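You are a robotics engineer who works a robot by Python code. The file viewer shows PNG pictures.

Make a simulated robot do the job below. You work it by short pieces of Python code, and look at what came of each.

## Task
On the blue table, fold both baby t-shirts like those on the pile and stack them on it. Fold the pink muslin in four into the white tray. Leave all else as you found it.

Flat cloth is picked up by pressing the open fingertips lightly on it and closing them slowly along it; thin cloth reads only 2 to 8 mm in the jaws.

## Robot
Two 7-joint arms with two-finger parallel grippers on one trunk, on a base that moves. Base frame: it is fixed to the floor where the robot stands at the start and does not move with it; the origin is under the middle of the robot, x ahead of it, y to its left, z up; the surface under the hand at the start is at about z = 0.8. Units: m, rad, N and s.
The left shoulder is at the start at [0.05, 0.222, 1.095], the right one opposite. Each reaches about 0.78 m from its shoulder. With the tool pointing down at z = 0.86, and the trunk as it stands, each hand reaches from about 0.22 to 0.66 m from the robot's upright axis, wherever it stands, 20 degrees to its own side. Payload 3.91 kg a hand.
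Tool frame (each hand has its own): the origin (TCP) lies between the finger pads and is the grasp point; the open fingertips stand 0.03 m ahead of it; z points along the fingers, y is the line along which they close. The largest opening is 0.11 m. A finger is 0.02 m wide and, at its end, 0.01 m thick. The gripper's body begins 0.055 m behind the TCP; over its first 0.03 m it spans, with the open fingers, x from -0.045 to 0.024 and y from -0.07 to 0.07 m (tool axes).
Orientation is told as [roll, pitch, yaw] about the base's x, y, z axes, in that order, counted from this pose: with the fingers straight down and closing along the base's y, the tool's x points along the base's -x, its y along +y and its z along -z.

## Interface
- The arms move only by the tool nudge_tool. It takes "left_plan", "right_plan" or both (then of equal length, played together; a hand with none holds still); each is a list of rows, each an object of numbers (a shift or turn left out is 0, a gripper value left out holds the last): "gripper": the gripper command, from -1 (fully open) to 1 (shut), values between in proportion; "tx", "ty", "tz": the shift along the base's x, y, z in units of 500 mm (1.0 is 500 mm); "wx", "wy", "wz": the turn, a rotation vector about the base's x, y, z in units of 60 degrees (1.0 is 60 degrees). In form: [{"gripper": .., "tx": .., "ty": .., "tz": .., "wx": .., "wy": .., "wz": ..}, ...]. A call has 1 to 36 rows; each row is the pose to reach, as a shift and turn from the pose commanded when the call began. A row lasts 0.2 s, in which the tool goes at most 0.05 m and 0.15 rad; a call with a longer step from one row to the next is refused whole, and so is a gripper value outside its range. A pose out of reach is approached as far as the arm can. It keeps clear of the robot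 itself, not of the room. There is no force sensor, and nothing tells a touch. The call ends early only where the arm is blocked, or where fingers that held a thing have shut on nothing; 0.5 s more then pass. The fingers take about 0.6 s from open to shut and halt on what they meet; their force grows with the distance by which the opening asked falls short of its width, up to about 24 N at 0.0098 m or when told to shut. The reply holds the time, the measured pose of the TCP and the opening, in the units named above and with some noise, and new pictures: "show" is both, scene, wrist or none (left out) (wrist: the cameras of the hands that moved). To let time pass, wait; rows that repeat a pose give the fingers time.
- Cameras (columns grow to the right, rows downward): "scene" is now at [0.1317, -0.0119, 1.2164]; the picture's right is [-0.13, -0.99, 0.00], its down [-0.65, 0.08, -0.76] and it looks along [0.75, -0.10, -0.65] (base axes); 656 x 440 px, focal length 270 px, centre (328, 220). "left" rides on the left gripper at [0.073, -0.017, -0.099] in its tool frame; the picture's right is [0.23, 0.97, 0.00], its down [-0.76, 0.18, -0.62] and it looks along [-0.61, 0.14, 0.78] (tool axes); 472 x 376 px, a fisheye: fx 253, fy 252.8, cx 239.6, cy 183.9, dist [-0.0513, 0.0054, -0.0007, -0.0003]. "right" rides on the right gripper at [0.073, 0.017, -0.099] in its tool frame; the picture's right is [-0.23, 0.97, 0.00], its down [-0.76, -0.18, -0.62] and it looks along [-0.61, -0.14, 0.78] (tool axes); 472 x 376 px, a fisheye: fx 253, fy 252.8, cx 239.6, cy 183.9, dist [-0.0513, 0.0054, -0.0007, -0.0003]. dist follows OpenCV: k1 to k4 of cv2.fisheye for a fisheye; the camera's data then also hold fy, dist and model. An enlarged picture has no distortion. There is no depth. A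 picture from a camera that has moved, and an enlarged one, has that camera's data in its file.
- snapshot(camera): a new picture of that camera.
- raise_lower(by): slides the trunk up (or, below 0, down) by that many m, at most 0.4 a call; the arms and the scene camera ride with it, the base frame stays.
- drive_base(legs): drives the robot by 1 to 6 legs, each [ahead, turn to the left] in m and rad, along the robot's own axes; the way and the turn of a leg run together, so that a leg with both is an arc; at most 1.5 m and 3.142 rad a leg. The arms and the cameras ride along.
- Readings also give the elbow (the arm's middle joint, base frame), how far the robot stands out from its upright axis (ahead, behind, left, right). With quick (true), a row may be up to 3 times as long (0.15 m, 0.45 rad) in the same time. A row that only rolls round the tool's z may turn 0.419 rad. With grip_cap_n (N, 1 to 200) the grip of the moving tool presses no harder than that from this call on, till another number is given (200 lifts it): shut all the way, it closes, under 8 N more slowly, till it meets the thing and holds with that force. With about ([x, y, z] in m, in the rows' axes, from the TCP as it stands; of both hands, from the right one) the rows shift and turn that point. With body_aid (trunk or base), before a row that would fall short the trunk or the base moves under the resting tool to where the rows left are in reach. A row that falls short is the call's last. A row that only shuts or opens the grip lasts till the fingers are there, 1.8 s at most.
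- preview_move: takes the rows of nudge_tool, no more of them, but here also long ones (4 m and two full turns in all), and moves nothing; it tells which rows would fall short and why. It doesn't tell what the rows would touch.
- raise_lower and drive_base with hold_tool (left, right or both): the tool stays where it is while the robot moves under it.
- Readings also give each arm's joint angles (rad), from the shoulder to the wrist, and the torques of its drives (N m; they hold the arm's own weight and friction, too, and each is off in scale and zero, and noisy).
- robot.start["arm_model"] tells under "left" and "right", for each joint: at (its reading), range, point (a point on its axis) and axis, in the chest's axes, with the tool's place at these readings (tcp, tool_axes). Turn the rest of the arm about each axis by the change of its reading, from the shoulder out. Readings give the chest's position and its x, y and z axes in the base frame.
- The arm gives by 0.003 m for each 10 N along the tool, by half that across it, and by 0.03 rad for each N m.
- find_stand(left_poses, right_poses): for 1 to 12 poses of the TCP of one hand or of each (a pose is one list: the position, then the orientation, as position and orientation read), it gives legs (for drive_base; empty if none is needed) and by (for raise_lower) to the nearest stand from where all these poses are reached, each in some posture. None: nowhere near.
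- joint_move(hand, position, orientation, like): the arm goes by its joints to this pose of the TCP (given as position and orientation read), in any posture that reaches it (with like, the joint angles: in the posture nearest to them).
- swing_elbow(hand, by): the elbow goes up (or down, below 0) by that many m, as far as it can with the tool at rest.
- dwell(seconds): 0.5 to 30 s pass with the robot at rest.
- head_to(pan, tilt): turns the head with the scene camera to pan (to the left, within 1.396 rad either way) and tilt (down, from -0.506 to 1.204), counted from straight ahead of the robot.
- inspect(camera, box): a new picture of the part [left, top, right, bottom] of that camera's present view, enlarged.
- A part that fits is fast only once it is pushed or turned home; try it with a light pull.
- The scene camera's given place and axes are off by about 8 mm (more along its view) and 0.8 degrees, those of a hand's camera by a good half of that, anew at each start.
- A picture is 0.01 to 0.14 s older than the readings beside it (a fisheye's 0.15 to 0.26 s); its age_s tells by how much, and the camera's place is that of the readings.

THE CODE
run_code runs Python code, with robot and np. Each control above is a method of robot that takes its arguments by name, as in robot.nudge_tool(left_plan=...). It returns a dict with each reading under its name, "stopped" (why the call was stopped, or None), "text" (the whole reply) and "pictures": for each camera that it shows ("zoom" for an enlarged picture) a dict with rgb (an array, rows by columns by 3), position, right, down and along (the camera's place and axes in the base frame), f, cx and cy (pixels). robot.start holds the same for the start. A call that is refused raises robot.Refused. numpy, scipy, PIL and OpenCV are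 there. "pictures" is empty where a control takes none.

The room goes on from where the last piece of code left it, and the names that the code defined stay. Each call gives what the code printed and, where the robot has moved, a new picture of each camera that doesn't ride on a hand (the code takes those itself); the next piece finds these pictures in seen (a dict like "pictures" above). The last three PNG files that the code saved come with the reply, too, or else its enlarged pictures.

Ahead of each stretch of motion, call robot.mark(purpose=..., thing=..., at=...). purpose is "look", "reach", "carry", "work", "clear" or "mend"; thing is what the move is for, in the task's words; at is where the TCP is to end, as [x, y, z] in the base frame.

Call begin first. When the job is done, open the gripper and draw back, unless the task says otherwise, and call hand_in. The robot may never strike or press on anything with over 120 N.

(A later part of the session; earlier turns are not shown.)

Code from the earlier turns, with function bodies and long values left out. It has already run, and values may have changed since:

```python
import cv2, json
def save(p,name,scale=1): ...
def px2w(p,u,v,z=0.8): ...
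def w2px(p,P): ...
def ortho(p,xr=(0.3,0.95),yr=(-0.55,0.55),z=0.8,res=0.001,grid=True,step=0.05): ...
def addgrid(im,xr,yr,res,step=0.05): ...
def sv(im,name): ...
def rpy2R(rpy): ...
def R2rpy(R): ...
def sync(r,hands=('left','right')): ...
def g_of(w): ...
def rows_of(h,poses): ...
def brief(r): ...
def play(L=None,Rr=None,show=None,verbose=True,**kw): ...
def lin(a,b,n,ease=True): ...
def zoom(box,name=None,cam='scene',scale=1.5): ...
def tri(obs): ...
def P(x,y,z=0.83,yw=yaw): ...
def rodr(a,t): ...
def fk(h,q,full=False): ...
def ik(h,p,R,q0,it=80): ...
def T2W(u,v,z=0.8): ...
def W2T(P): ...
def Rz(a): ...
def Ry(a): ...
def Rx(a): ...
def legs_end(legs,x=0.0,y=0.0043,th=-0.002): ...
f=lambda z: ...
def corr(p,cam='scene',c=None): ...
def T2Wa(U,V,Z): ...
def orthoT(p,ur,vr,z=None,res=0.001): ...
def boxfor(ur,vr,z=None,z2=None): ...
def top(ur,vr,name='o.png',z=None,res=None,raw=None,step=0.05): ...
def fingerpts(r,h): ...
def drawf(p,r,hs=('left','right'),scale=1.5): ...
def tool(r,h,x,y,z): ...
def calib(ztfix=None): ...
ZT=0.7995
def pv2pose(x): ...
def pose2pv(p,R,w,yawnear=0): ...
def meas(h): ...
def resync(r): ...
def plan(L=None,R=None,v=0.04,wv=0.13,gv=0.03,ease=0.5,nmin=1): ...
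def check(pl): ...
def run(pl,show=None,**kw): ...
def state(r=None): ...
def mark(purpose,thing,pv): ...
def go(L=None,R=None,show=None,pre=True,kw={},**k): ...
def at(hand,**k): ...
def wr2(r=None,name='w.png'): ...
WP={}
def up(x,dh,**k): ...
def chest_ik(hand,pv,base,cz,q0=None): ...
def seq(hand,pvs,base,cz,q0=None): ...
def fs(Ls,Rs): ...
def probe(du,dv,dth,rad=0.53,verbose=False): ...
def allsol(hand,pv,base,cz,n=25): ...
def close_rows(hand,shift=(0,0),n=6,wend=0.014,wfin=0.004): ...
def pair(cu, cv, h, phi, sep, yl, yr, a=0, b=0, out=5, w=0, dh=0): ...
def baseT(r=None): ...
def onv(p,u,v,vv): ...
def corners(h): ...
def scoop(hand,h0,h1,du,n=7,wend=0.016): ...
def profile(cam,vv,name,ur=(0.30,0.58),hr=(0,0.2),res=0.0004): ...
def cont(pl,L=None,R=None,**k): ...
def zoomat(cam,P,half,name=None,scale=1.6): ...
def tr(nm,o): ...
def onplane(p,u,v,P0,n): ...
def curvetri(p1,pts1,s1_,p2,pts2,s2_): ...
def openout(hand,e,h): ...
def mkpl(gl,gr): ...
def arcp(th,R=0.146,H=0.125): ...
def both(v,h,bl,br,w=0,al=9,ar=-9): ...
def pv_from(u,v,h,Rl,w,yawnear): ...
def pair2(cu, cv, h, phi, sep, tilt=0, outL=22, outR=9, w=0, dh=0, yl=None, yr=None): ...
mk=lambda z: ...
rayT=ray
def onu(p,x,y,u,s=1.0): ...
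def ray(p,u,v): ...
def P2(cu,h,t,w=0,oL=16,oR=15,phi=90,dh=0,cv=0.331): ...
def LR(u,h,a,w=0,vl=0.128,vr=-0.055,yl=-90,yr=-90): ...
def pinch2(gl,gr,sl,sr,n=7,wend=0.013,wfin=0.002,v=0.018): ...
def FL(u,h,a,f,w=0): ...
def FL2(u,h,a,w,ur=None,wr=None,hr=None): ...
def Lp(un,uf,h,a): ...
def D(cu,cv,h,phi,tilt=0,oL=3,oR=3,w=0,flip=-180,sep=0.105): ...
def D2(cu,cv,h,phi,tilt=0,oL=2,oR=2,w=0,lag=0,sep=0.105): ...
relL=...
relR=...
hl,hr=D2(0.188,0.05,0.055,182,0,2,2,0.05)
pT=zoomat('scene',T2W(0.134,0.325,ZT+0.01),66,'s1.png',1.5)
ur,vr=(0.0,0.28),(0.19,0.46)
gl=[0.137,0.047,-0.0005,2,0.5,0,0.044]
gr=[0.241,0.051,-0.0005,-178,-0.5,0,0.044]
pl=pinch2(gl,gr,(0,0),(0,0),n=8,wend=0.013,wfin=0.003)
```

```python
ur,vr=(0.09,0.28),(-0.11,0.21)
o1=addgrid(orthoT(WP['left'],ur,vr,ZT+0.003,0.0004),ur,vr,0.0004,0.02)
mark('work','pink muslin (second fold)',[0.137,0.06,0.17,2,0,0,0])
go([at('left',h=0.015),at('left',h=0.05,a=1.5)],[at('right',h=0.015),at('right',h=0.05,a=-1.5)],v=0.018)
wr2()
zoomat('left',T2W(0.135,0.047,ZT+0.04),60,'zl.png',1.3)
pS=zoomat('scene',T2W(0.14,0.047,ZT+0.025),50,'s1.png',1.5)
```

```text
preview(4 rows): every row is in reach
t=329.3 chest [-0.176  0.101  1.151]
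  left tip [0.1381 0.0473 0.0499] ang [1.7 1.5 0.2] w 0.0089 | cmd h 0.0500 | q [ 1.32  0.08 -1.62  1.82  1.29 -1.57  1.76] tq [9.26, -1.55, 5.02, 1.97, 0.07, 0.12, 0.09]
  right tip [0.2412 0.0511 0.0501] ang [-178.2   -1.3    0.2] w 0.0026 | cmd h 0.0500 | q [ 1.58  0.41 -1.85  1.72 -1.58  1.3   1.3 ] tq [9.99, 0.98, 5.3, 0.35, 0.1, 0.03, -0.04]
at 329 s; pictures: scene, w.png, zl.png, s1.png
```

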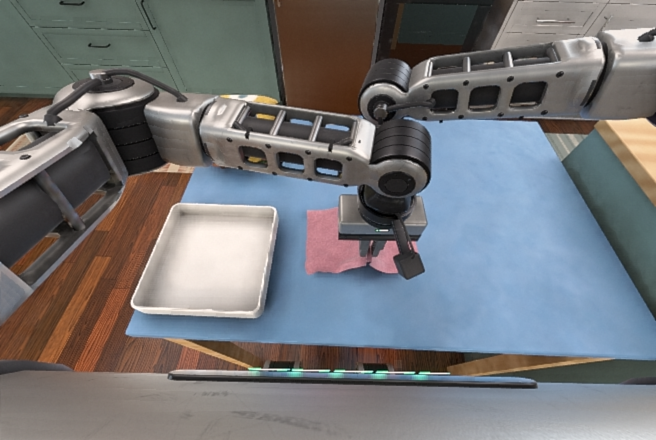

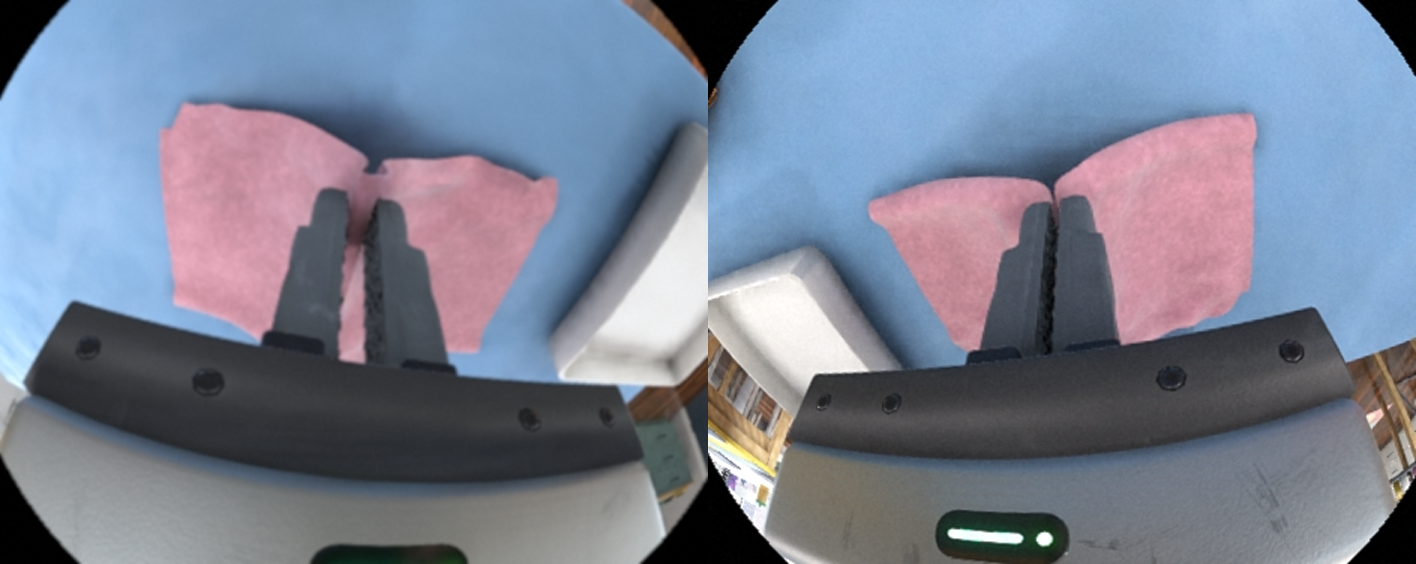

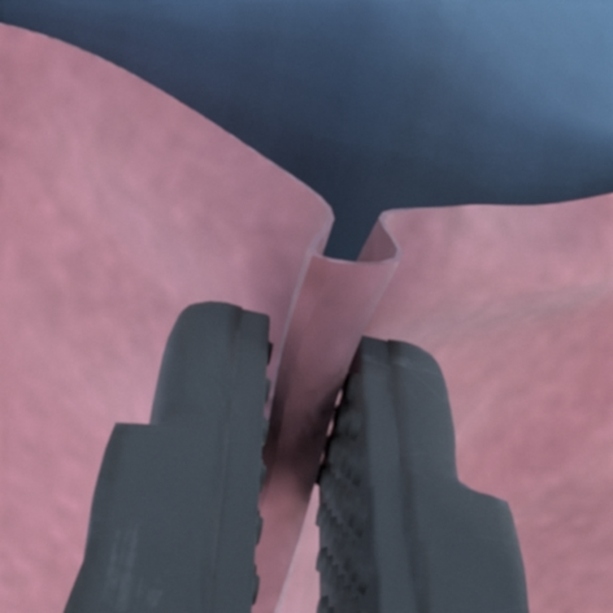

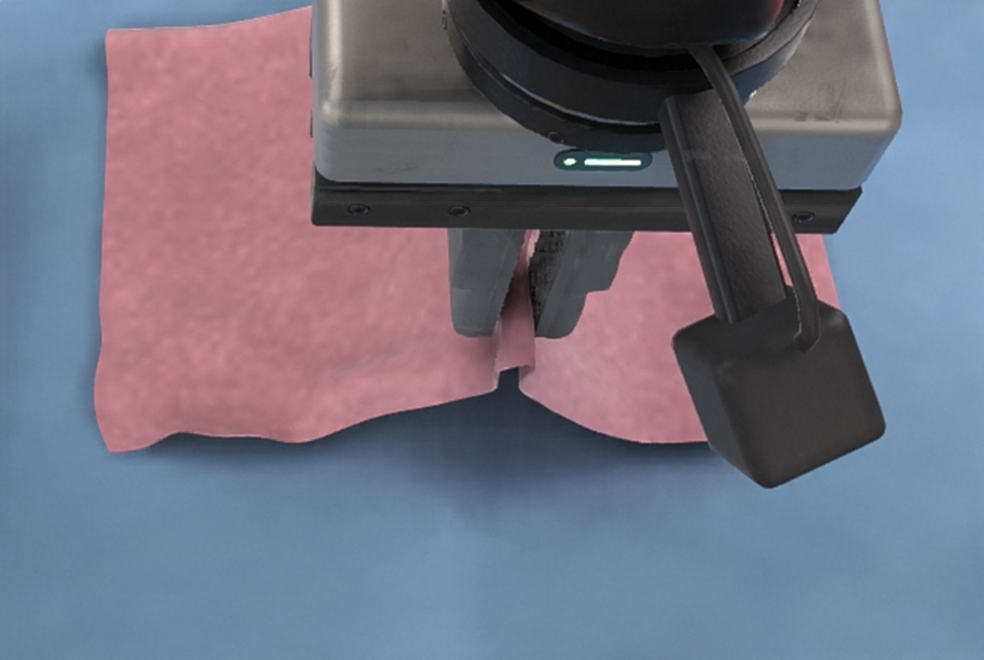

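```python
cvT=0.317
def D3(cu,cv,h,phi,tilt=0,oR=8,lag=8,w=0,oL=2): return D2(cu,cv,h,phi,tilt,oL,oR,w,lag,sep=0.103)
way=[D3(0.189,0.05,0.10,182,0,2,0),D3(0.189,0.065,0.16,180,0,2,0),D3(0.18,0.14,0.185,158,0,3,2),D3(0.15,0.24,0.185,122,-4,5,5),D3(0.10,cvT,0.178,90,-12,8,8)]
pl=plan([w[0] for w in way],[w[1] for w in way],v=0.026,wv=0.11)
mark('carry','pink muslin folded in four',D3(0.185,cvT,0.014,90,-15)[0])
if check(pl): run(pl)
wr2()
pL=zoomat('left',T2W(0.10,0.36,ZT+0.1),80,'zl.png',1.3); pR=zoomat('right',T2W(0.10,0.27,ZT+0.1),80,'zr.png',1.3)
```

```text
preview(21 rows): every row is in reach
t=334.0 chest [-0.176  0.101  1.151]
  left tip [0.1001 0.3688 0.1774] ang [-89.8 -11.9  -2.1] w 0.0081 | cmd h 0.1780 | q [ 1.36  1.25 -1.18  2.27  1.85 -1.84 -0.52] tq [5.78, 0.59, 4.13, 0.6, 0.17, 0.03, 0.15]
  right tip [0.1    0.2654 0.1779] ang [-262.9  -11.9    8.3] w 0.0026 | cmd h 0.1780 | q [ 1.98 -0.17 -1.81  1.56 -0.92  1.14  3.  ] tq [8.06, 5.76, 4.41, -1.5, 0.12, -0.29, 0.02]
at 335 s; pictures: scene, w.png, zl.png, zr.png
```

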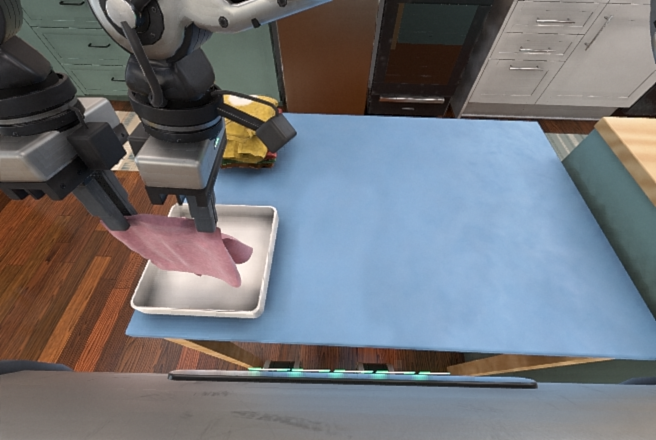

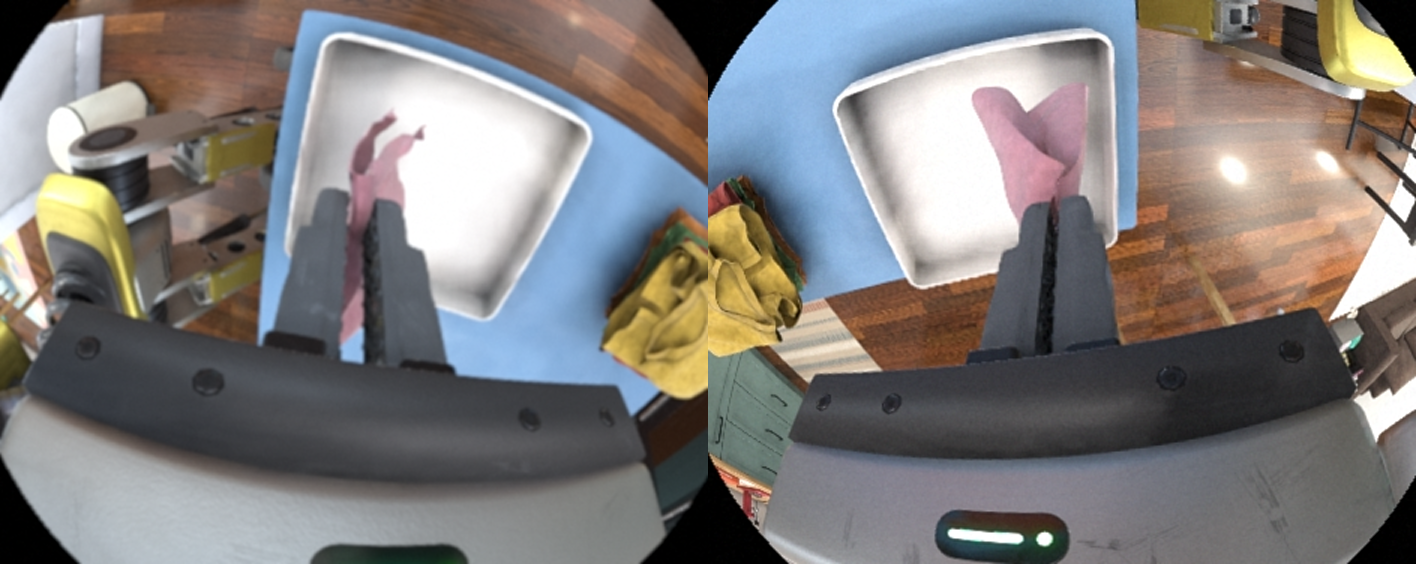

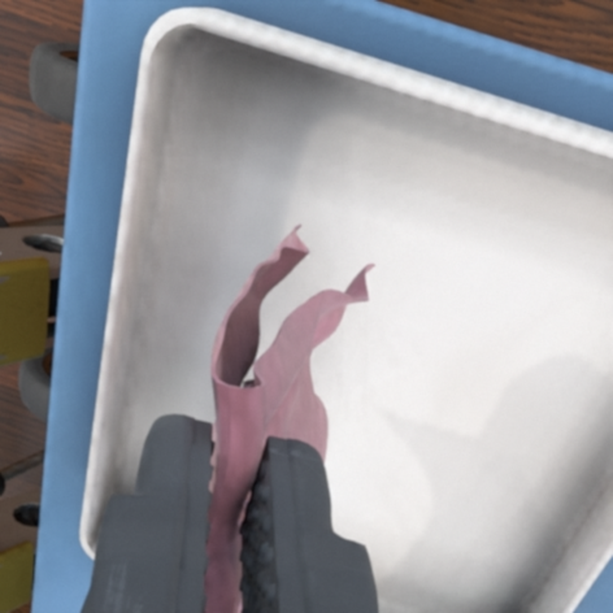

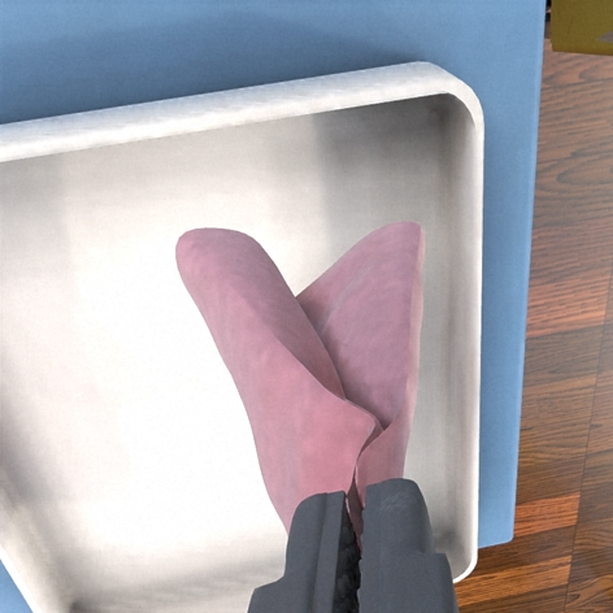

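```python
pS=zoomat('scene',T2W(0.11,0.315,ZT+0.1),62,'s1.png',1.5)
for t in (-30,-45,-55):
  for lag in (8,14):
    way=[D3(0.065,cvT,0.17,90,(t-12)/2,9,lag),D3(0.03,cvT,0.15,90,t,10,lag),D3(0.04,cvT,0.125,90,t,10,lag),D3(0.10,cvT,0.10,90,t,10,lag),D3(0.15,cvT,0.06,90,-28,10,lag),D3(0.182,cvT,0.014,90,-18,10,lag)]
    pl=plan([w[0] for w in way],[w[1] for w in way],v=0.026,wv=0.11); print(t,lag); check(pl)
```

```text
-30 8
preview(13 rows): every row is in reach
-30 14
preview(13 rows): every row is in reach
-45 8
preview(15 rows): every row is in reach
-45 14
preview(15 rows): every row is in reach
-55 8
preview(18 rows): every row is in reach
-55 14
preview(19 rows): every row is in reach
at 336 s; pictures: scene, s1.png
```

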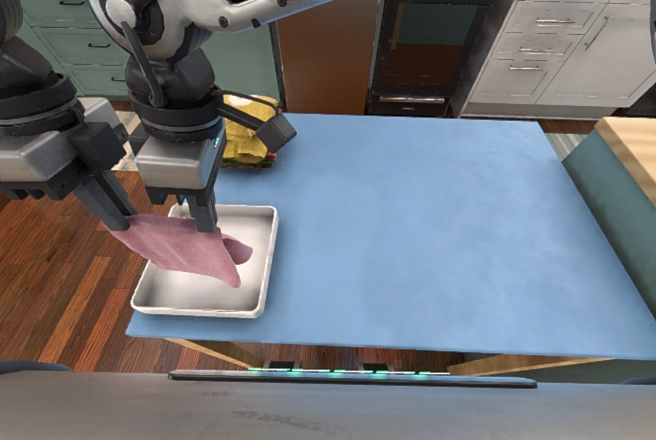

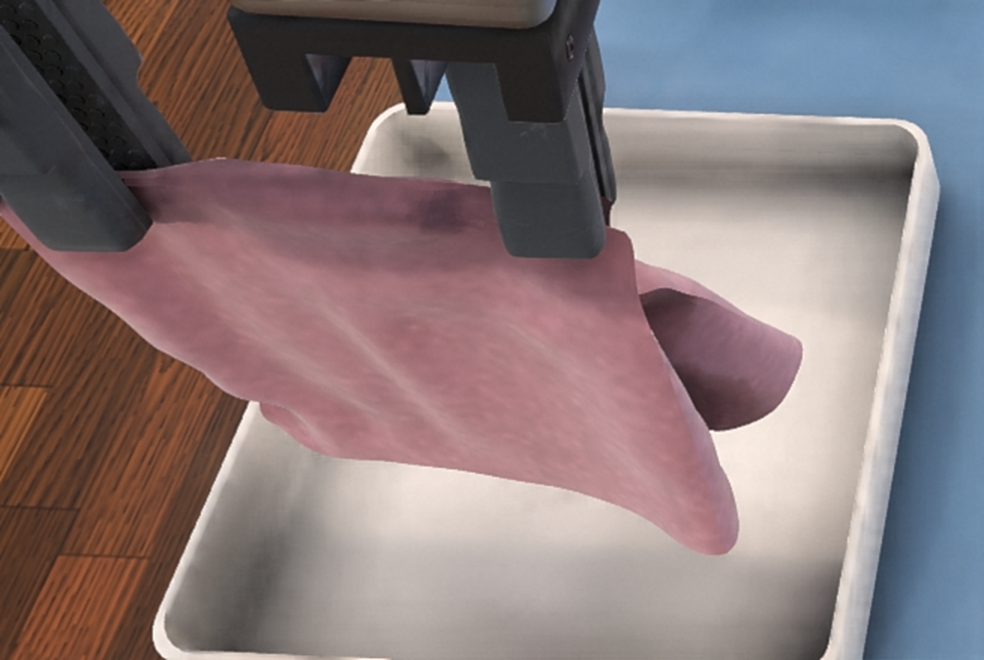

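```python
tr('near-right end',[(pS,728,551,1.5),(pR,418,226,1.3)])
tr('far-right end',[(pS,799,343,1.5),(pR,182,238,1.3)])
tr('near-left corner',[(pS,262,408,1.5),(pL,298,227,1.3)])
tr('tray far-left rim',[(pS,390,106,1.5),(WP['left'],487,320,1.5)])
tr('tray near-left rim',[(pS,157,645,1.5),(pL,160,17,1.3)])
tr('tray far-right rim',[(pS,922,128,1.5),(WP['right'],837-708,98,1.5)])
```

```text
near-right end [0.0626 0.2495 0.0596] [array([-1.1, -0.1]), array([-0.2, -1.3])]
far-right end [0.1318 0.2432 0.0563] [array([-1.3, -0.1]), array([-0.6, -1.8])]
near-left corner [0.0919 0.3875 0.0783] [array([-2. ,  2.1]), array([2.3, 2.4])]
tray far-left rim [0.1596 0.3321 0.1601] [array([  6. , -30.7]), array([-12.4, -11.8])]
tray near-left rim [0.0345 0.4192 0.0353] [array([-2. ,  1.5]), array([1.8, 2.1])]
tray far-right rim [0.2299 0.2212 0.0376] [array([-0.9,  0.2]), array([-0.2, -0.3])]
at 336 s; pictures: none, as the robot has not moved
```

```python
for t,lag,u0 in ((-45,10,-0.005),):
    way=[D3(0.05,cvT,0.174,90,-28,9,lag),D3(u0,cvT,0.158,90,t,10,lag)]
    fut=[D3(u0,cvT,0.132,90,t,10,lag),D3(0.04,cvT,0.122,90,t,10,lag),D3(0.10,cvT,0.098,90,t,10,lag),D3(0.15,cvT,0.06,90,-30,10,lag),D3(0.182,cvT,0.014,90,-18,10,lag)]
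    pl=plan([w[0] for w in way],[w[1] for w in way],v=0.024,wv=0.11)
    ok=check(cont(pl,[w[0] for w in fut],[w[1] for w in fut],v=0.024))
if ok and check(pl): run(pl)
wr2()
pL=zoomat('left',T2W(0.0,0.37,ZT+0.08),90,'zl.png',1.3); pR=zoomat('right',T2W(0.0,0.26,ZT+0.08),90,'zr.png',1.3)
```

```text
preview(19 rows): every row is in reach
preview(7 rows): every row is in reach
t=337.4 chest [-0.176  0.101  1.149]
  left tip [-0.0049  0.368   0.1574] ang [-89.2 -44.9  -2.6] w 0.0022 | cmd h 0.1580 | q [ 1.25  1.25 -1.35  2.25  2.14 -1.94 -0.45] tq [5.07, 1.66, 3.74, 0.71, 0.75, -0.32, 0.04]
  right tip [-0.005  0.265  0.158] ang [-264.2  -44.4   11.1] w 0.0026 | cmd h 0.1580 | q [ 1.7  -0.14 -1.81  1.58 -0.62  1.12  2.88] tq [8.45, 2.02, 5.32, -0.38, 0.59, -0.07, 0.05]
at 338 s; pictures: scene, w.png, zl.png, zr.png
```

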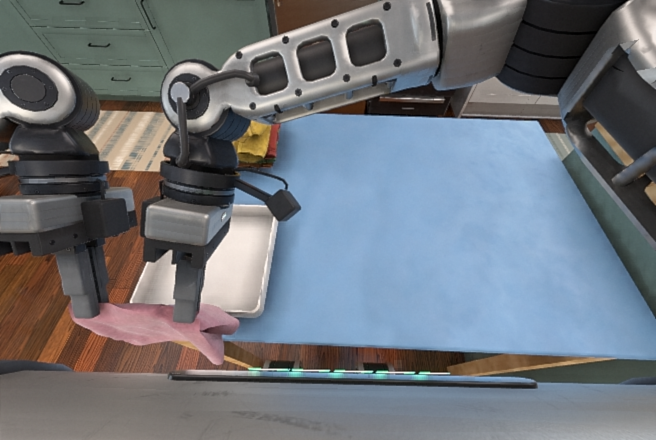

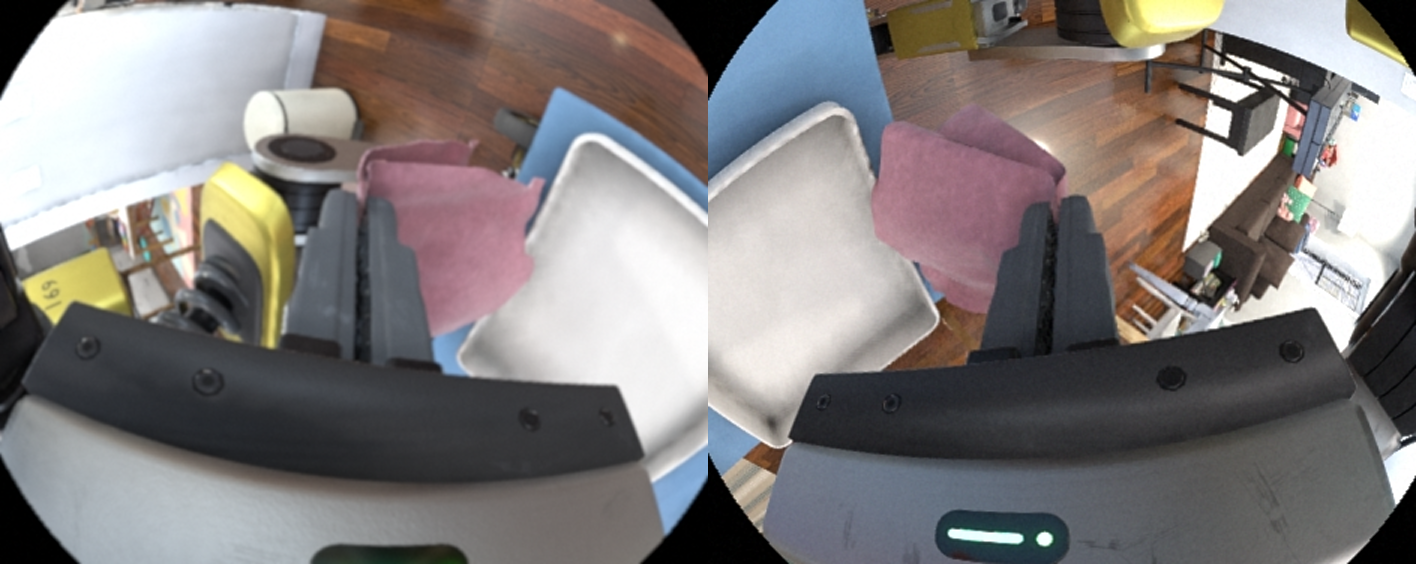

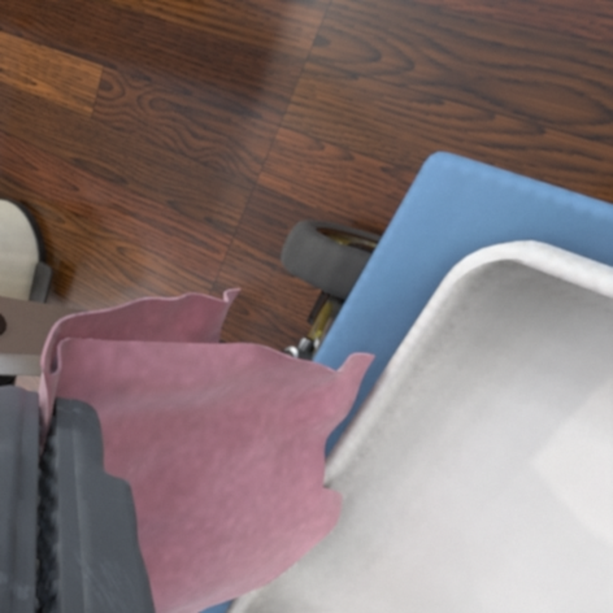

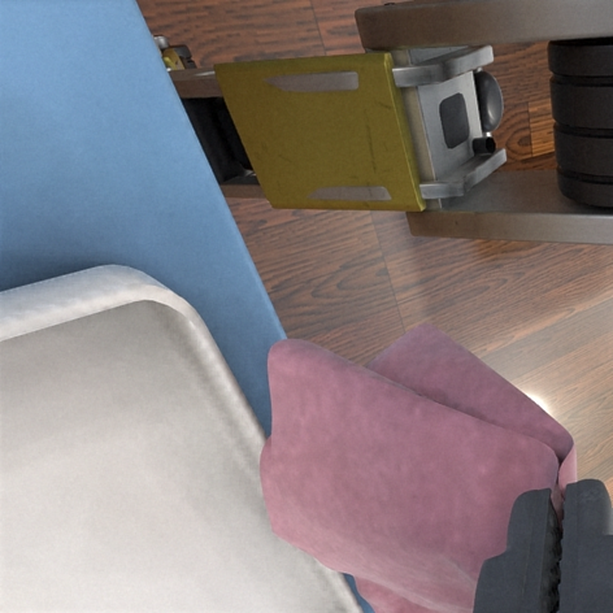

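```python
pS=zoomat('scene',T2W(-0.005,0.315,ZT+0.1),62,'s1.png',1.5)
pL=zoomat('left',T2W(-0.005,0.36,ZT+0.09),72,'zl.png',1.6); pR=zoomat('right',T2W(0.0,0.29,ZT+0.09),80,'zr.png',1.6)
```

```text
at 338 s; pictures: s1.png, zl.png, zr.png
```

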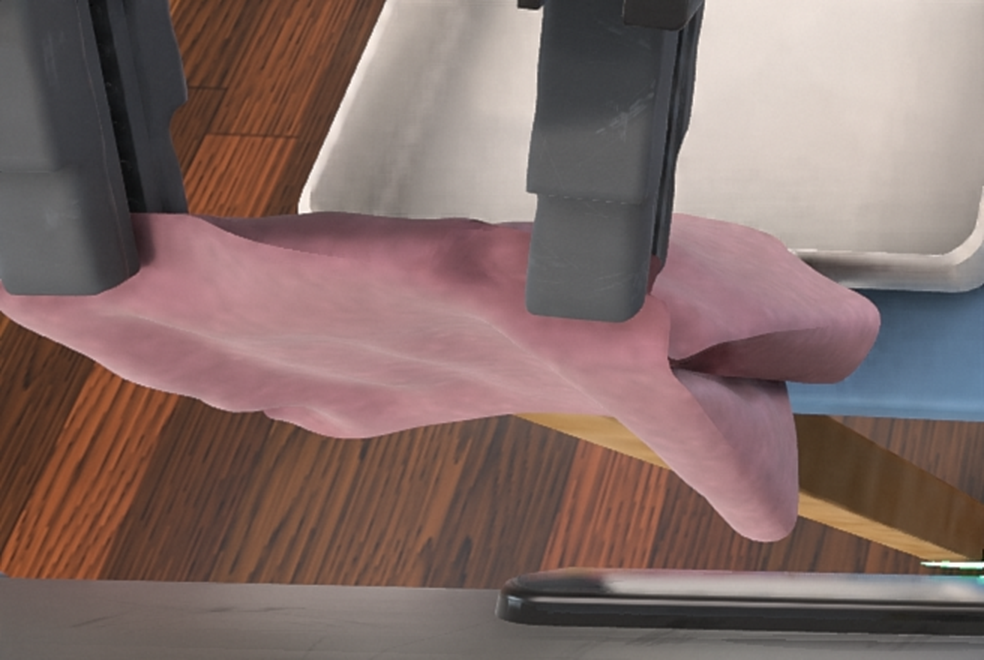

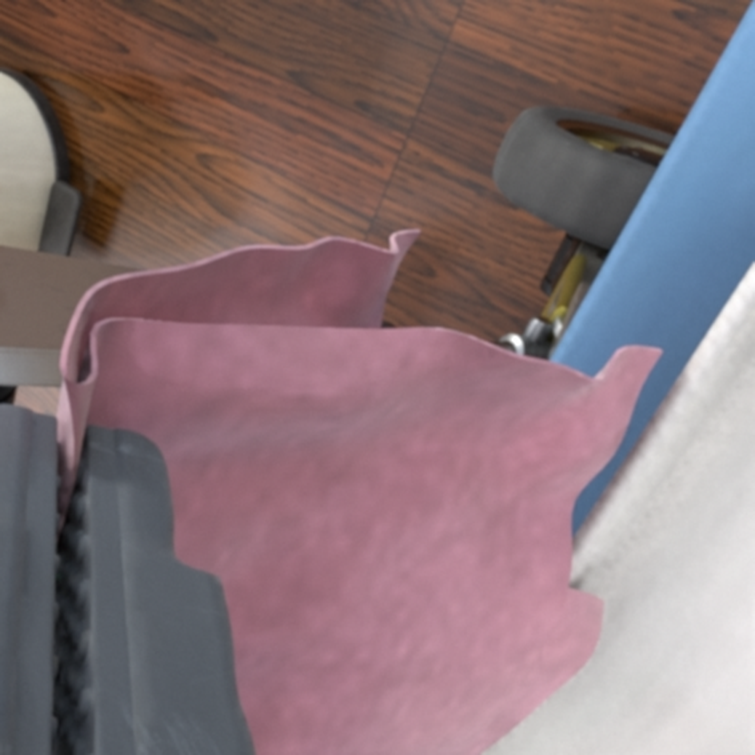

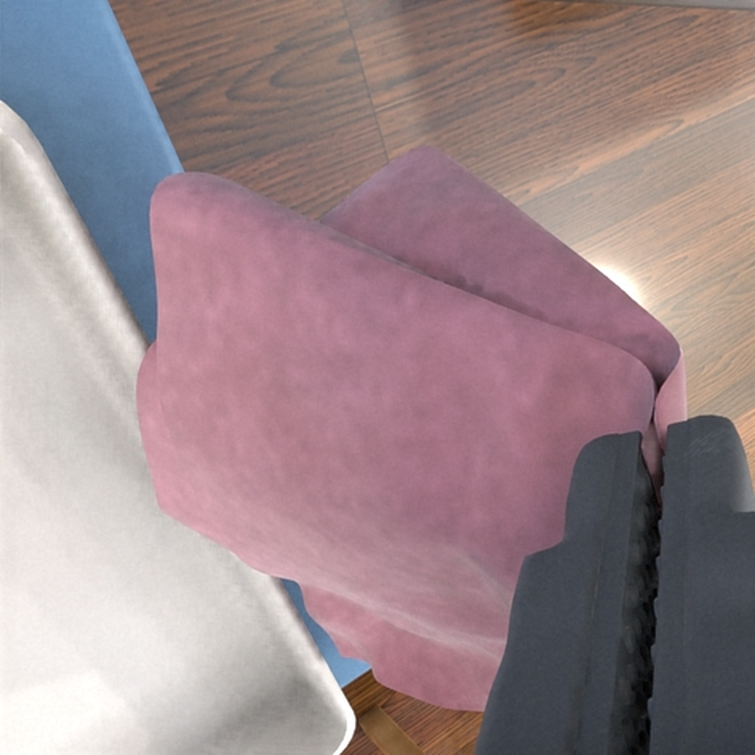

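```python
tr('far-right end',[(pS,877,315,1.5),(pR,160,180,1.6)])
tr('near-right end',[(pS,775,540,1.5),(pR,422,147,1.6)])
tr('near-left corner',[(pS,268,412,1.5),(pL,418,231,1.6)])
curvetri(pL,[(661,349),(620,440),(572,530),(603,600),(597,650),(540,705),(490,750)],1.6,pR,[(155,185),(157,340),(137,385),(143,450),(158,505),(232,553),(255,572),(298,582),(310,620),(342,657),(370,660)],1.6)
```

```text
far-right end [0.0168 0.2456 0.035 ] [array([-1.1, -0.1]), array([-0.7, -1.4])]
near-right end [-0.0408  0.2587  0.0356] [array([1.5, 0.4]), array([0.6, 1.8])]
near-left corner [-0.0181  0.3886  0.0595] [array([ 1.8, -1.5]), array([-1.4, -2. ])]
(661, 349) [0.0262 0.3833 0.039 ] [array([0.4, 0.2]), array([ 0.2, -0.1])]
(620, 440) [0.0308 0.3695 0.0496] [array([0.4, 0.2]), array([ 0.2, -0.1])]
(572, 530) [0.0309 0.3474 0.0425] [array([-0.1, -0.1]), array([-0.1,  0.1])]
(603, 600) [0.0414 0.3308 0.0269] [array([0.3, 0.1]), array([ 0.2, -0.1])]
(597, 650) [0.0453 0.3153 0.0176] [array([-0.1, -0.1]), array([-0.2,  0.1])]
(540, 705) [0.0456 0.3128 0.0461] [array([0.2, 0. ]), array([ 0.1, -0. ])]
(490, 750) [0.0447 0.3084 0.0636] [array([-0.1, -0.1]), array([-0.2,  0.1])]
at 338 s; pictures: none, as the robot has not moved
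```

```python
t,lag=-45,10
way=[D3(-0.024,cvT,0.155,90,t,10,lag),D3(-0.024,cvT,0.134,90,t,10,lag),D3(0.0,cvT,0.122,90,t,10,lag),D3(0.045,cvT,0.105,90,t,10,lag),D3(0.088,cvT,0.085,90,t,10,lag)]
fut=[D3(0.14,cvT,0.058,90,-38,10,lag),D3(0.182,cvT,0.016,90,-22,10,lag)]
pl=plan([w[0] for w in way],[w[1] for w in way],v=0.016,wv=0.11)
ok=check(cont(pl,[w[0] for w in fut],[w[1] for w in fut],v=0.024))
if ok and check(pl): run(pl)
wr2()
pS=zoomat('scene',T2W(0.06,0.315,ZT+0.05),62,'s1.png',1.5)
```

```text
preview(18 rows): every row is in reach
preview(12 rows): every row is in reach
t=340.4 chest [-0.176  0.101  1.15 ]
  left tip [0.0885 0.3682 0.0846] ang [-89.3 -44.9  -2.5] w 0.0022 | cmd h 0.0850 | q [ 1.27  1.   -1.55  1.81  1.96 -1.9  -0.71] tq [8.39, 1.43, 4.84, 1.82, 0.52, -0.5, 0.13]
  right tip [0.088  0.2657 0.0847] ang [-264.1  -44.3   11. ] w 0.0026 | cmd h 0.0850 | q [ 1.55 -0.21 -1.96  1.14 -0.59  1.3   2.55] tq [9.67, 1.14, 4.56, -0.07, 0.55, 0.01, 0.06]
at 340 s; pictures: scene, w.png, s1.png
```

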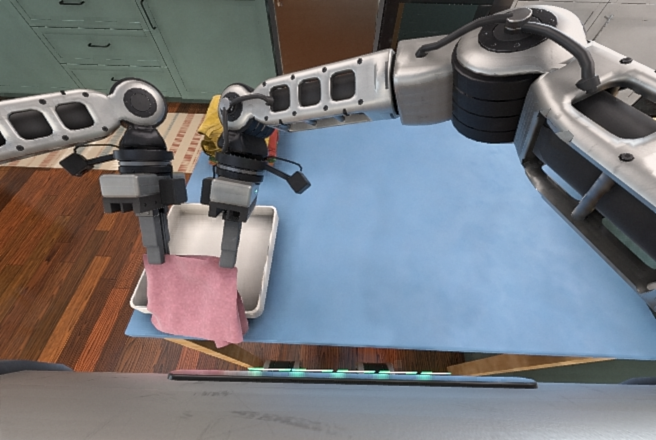

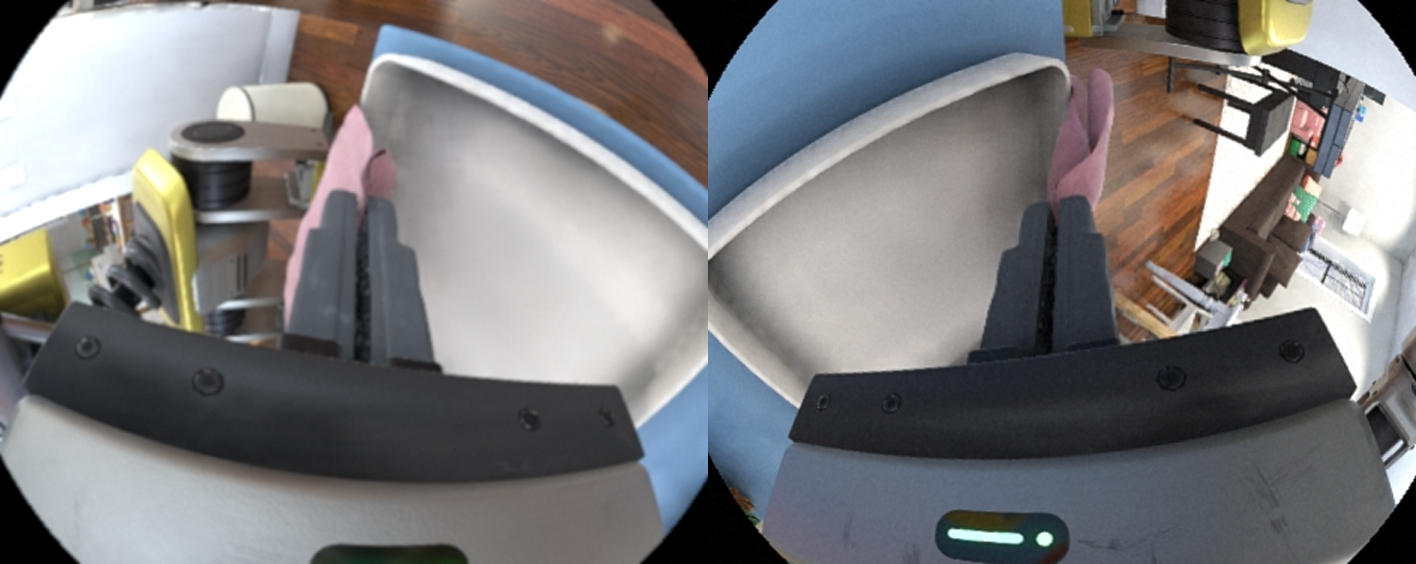

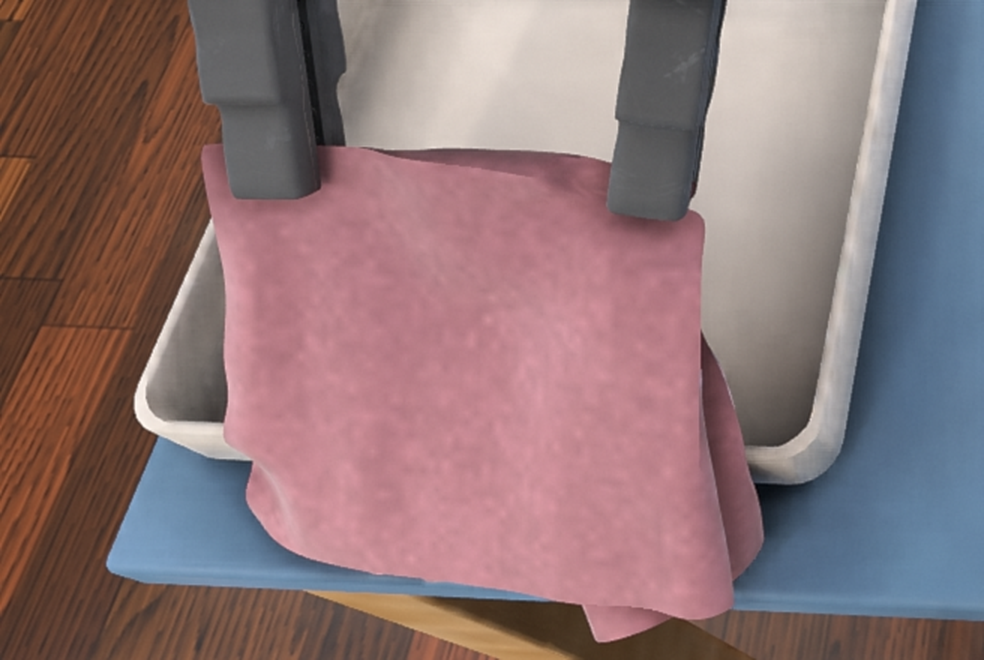

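```python
pL=zoomat('left',T2W(0.04,0.37,ZT+0.05),50,'zl.png',1.6); pR=zoomat('right',T2W(0.03,0.26,ZT+0.04),50,'zr.png',1.6)
pS=zoomat('scene',T2W(0.0,0.29,ZT+0.02),30,'s1.png',1.5)
```

```text
at 340 s; pictures: zl.png, zr.png, s1.png
```

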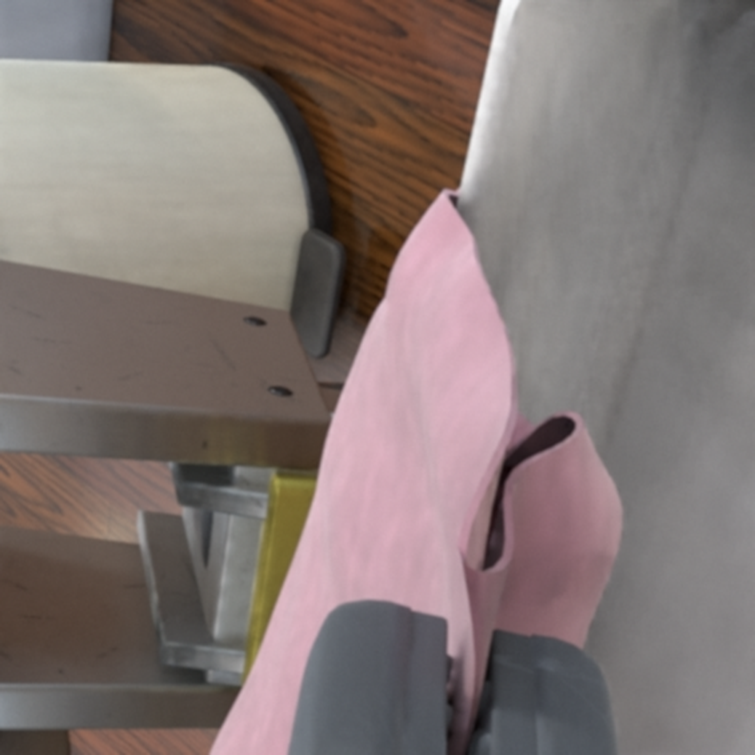

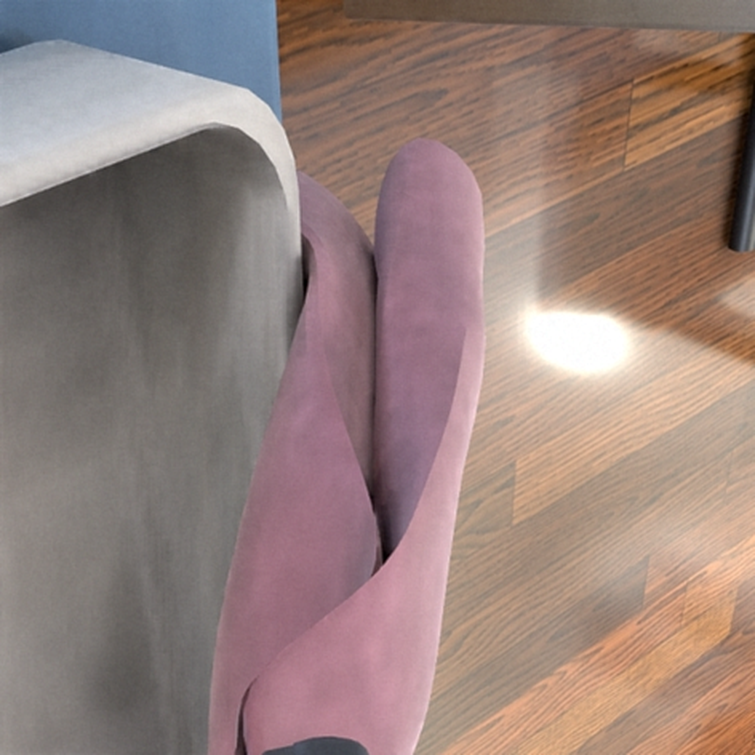

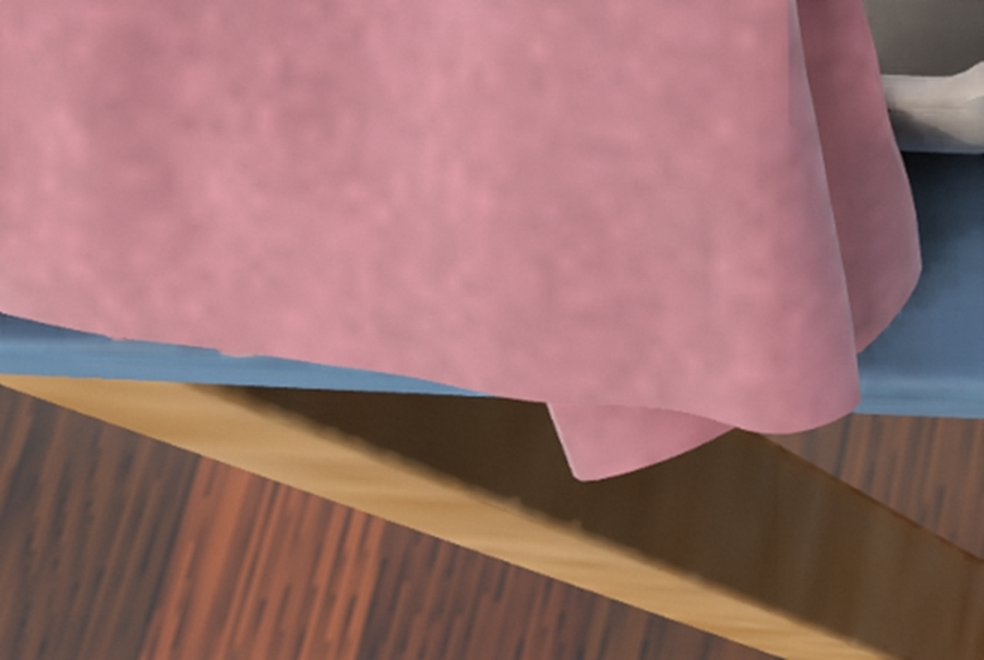

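```python
sv(cv2.resize(o1,None,fx=1.6,fy=1.6,interpolation=cv2.INTER_CUBIC),'o.png')
tr('loose corner',[(pS,578,480,1.5),(pS,578,480,1.5)]) if False else None
for hh in (0.0,0.01,0.02):
    o,e=rayT(pS,578,480,1.5); print(hh,np.round(o+e*(hh-o[2])/e[2],3))
```

```text
0.0 [-0.015  0.282 -0.   ]
0.01 [-0.016  0.278  0.01 ]
0.02 [-0.018  0.274  0.02 ]
at 340 s; pictures: o.png
```

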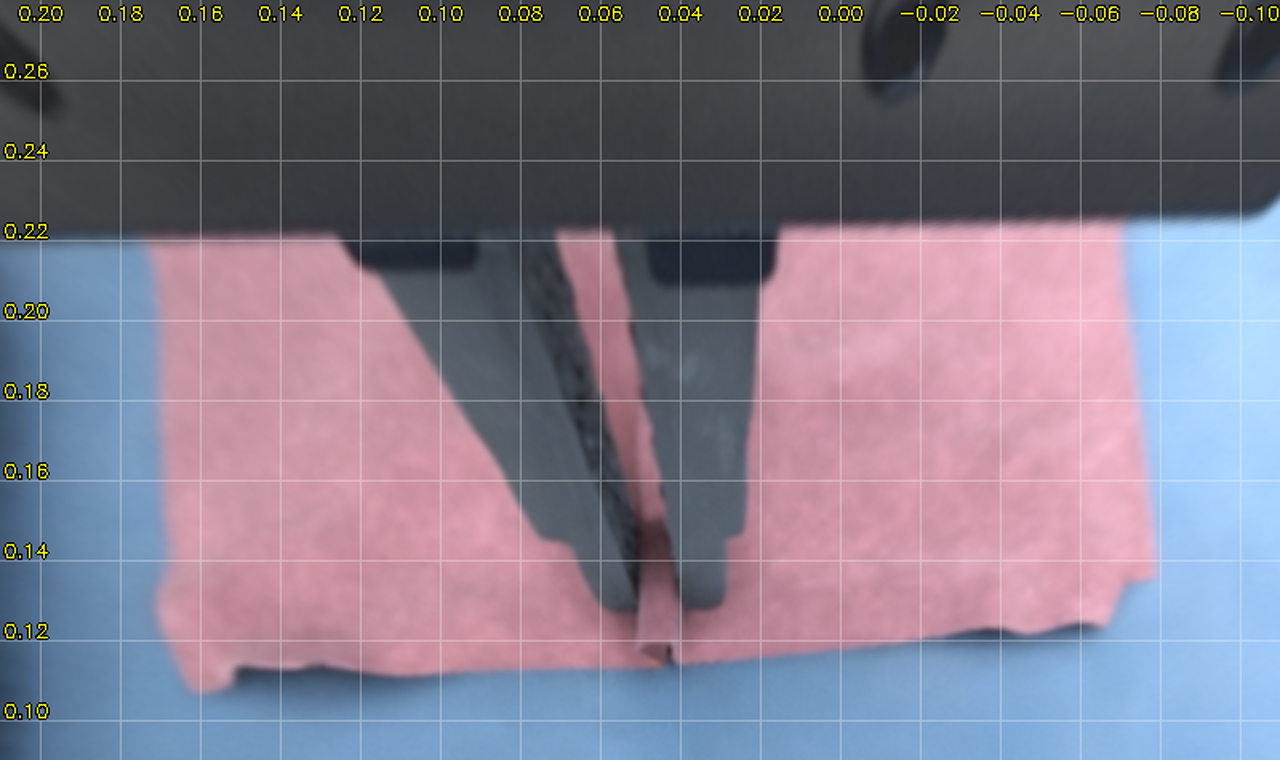

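```python
way=[D3(0.082,cvT,0.14,90,-34,10,10),D3(0.10,0.305,0.20,94,-18,8,8),D3(0.17,0.23,0.215,125,-4,5,5),D3(0.225,0.165,0.21,158,0,4,2),D3(0.245,0.14,0.20,180,0,2,0)]
pl=plan([w[0] for w in way],[w[1] for w in way],v=0.028,wv=0.12)
mark('mend','pink muslin (inner layer slipped; back to the table)',D3(0.245,0.03,0.015,180)[0])
if check(pl): run(pl)
wr2()
pS=zoomat('scene',T2W(0.22,0.14,ZT+0.11),62,'s1.png',1.5)
pL=zoomat('left',T2W(0.21,0.14,ZT+0.11),60,'zl.png',1.5)
```

```text
preview(19 rows): every row is in reach
t=344.6 chest [-0.176  0.101  1.149]
  left tip [0.1944 0.14   0.1994] ang [-0.2  2.1 -0. ] w 0.0022 | cmd h 0.2000 | q [ 1.72  0.39 -1.49  1.9   1.71 -1.65  1.5 ] tq [10.33, -0.77, 5.33, -0.67, 0.07, 0.13, 0.04]
  right tip [0.297  0.1403 0.2002] ang [-180.3   -2.2   -0.1] w 0.0026 | cmd h 0.2000 | q [ 1.9   0.05 -1.83  1.21 -1.14  1.49  1.12] tq [11.05, 3.49, 4.47, -1.21, 0.04, -0.15, 0.02]
at 345 s; pictures: scene, w.png, s1.png, zl.png
```

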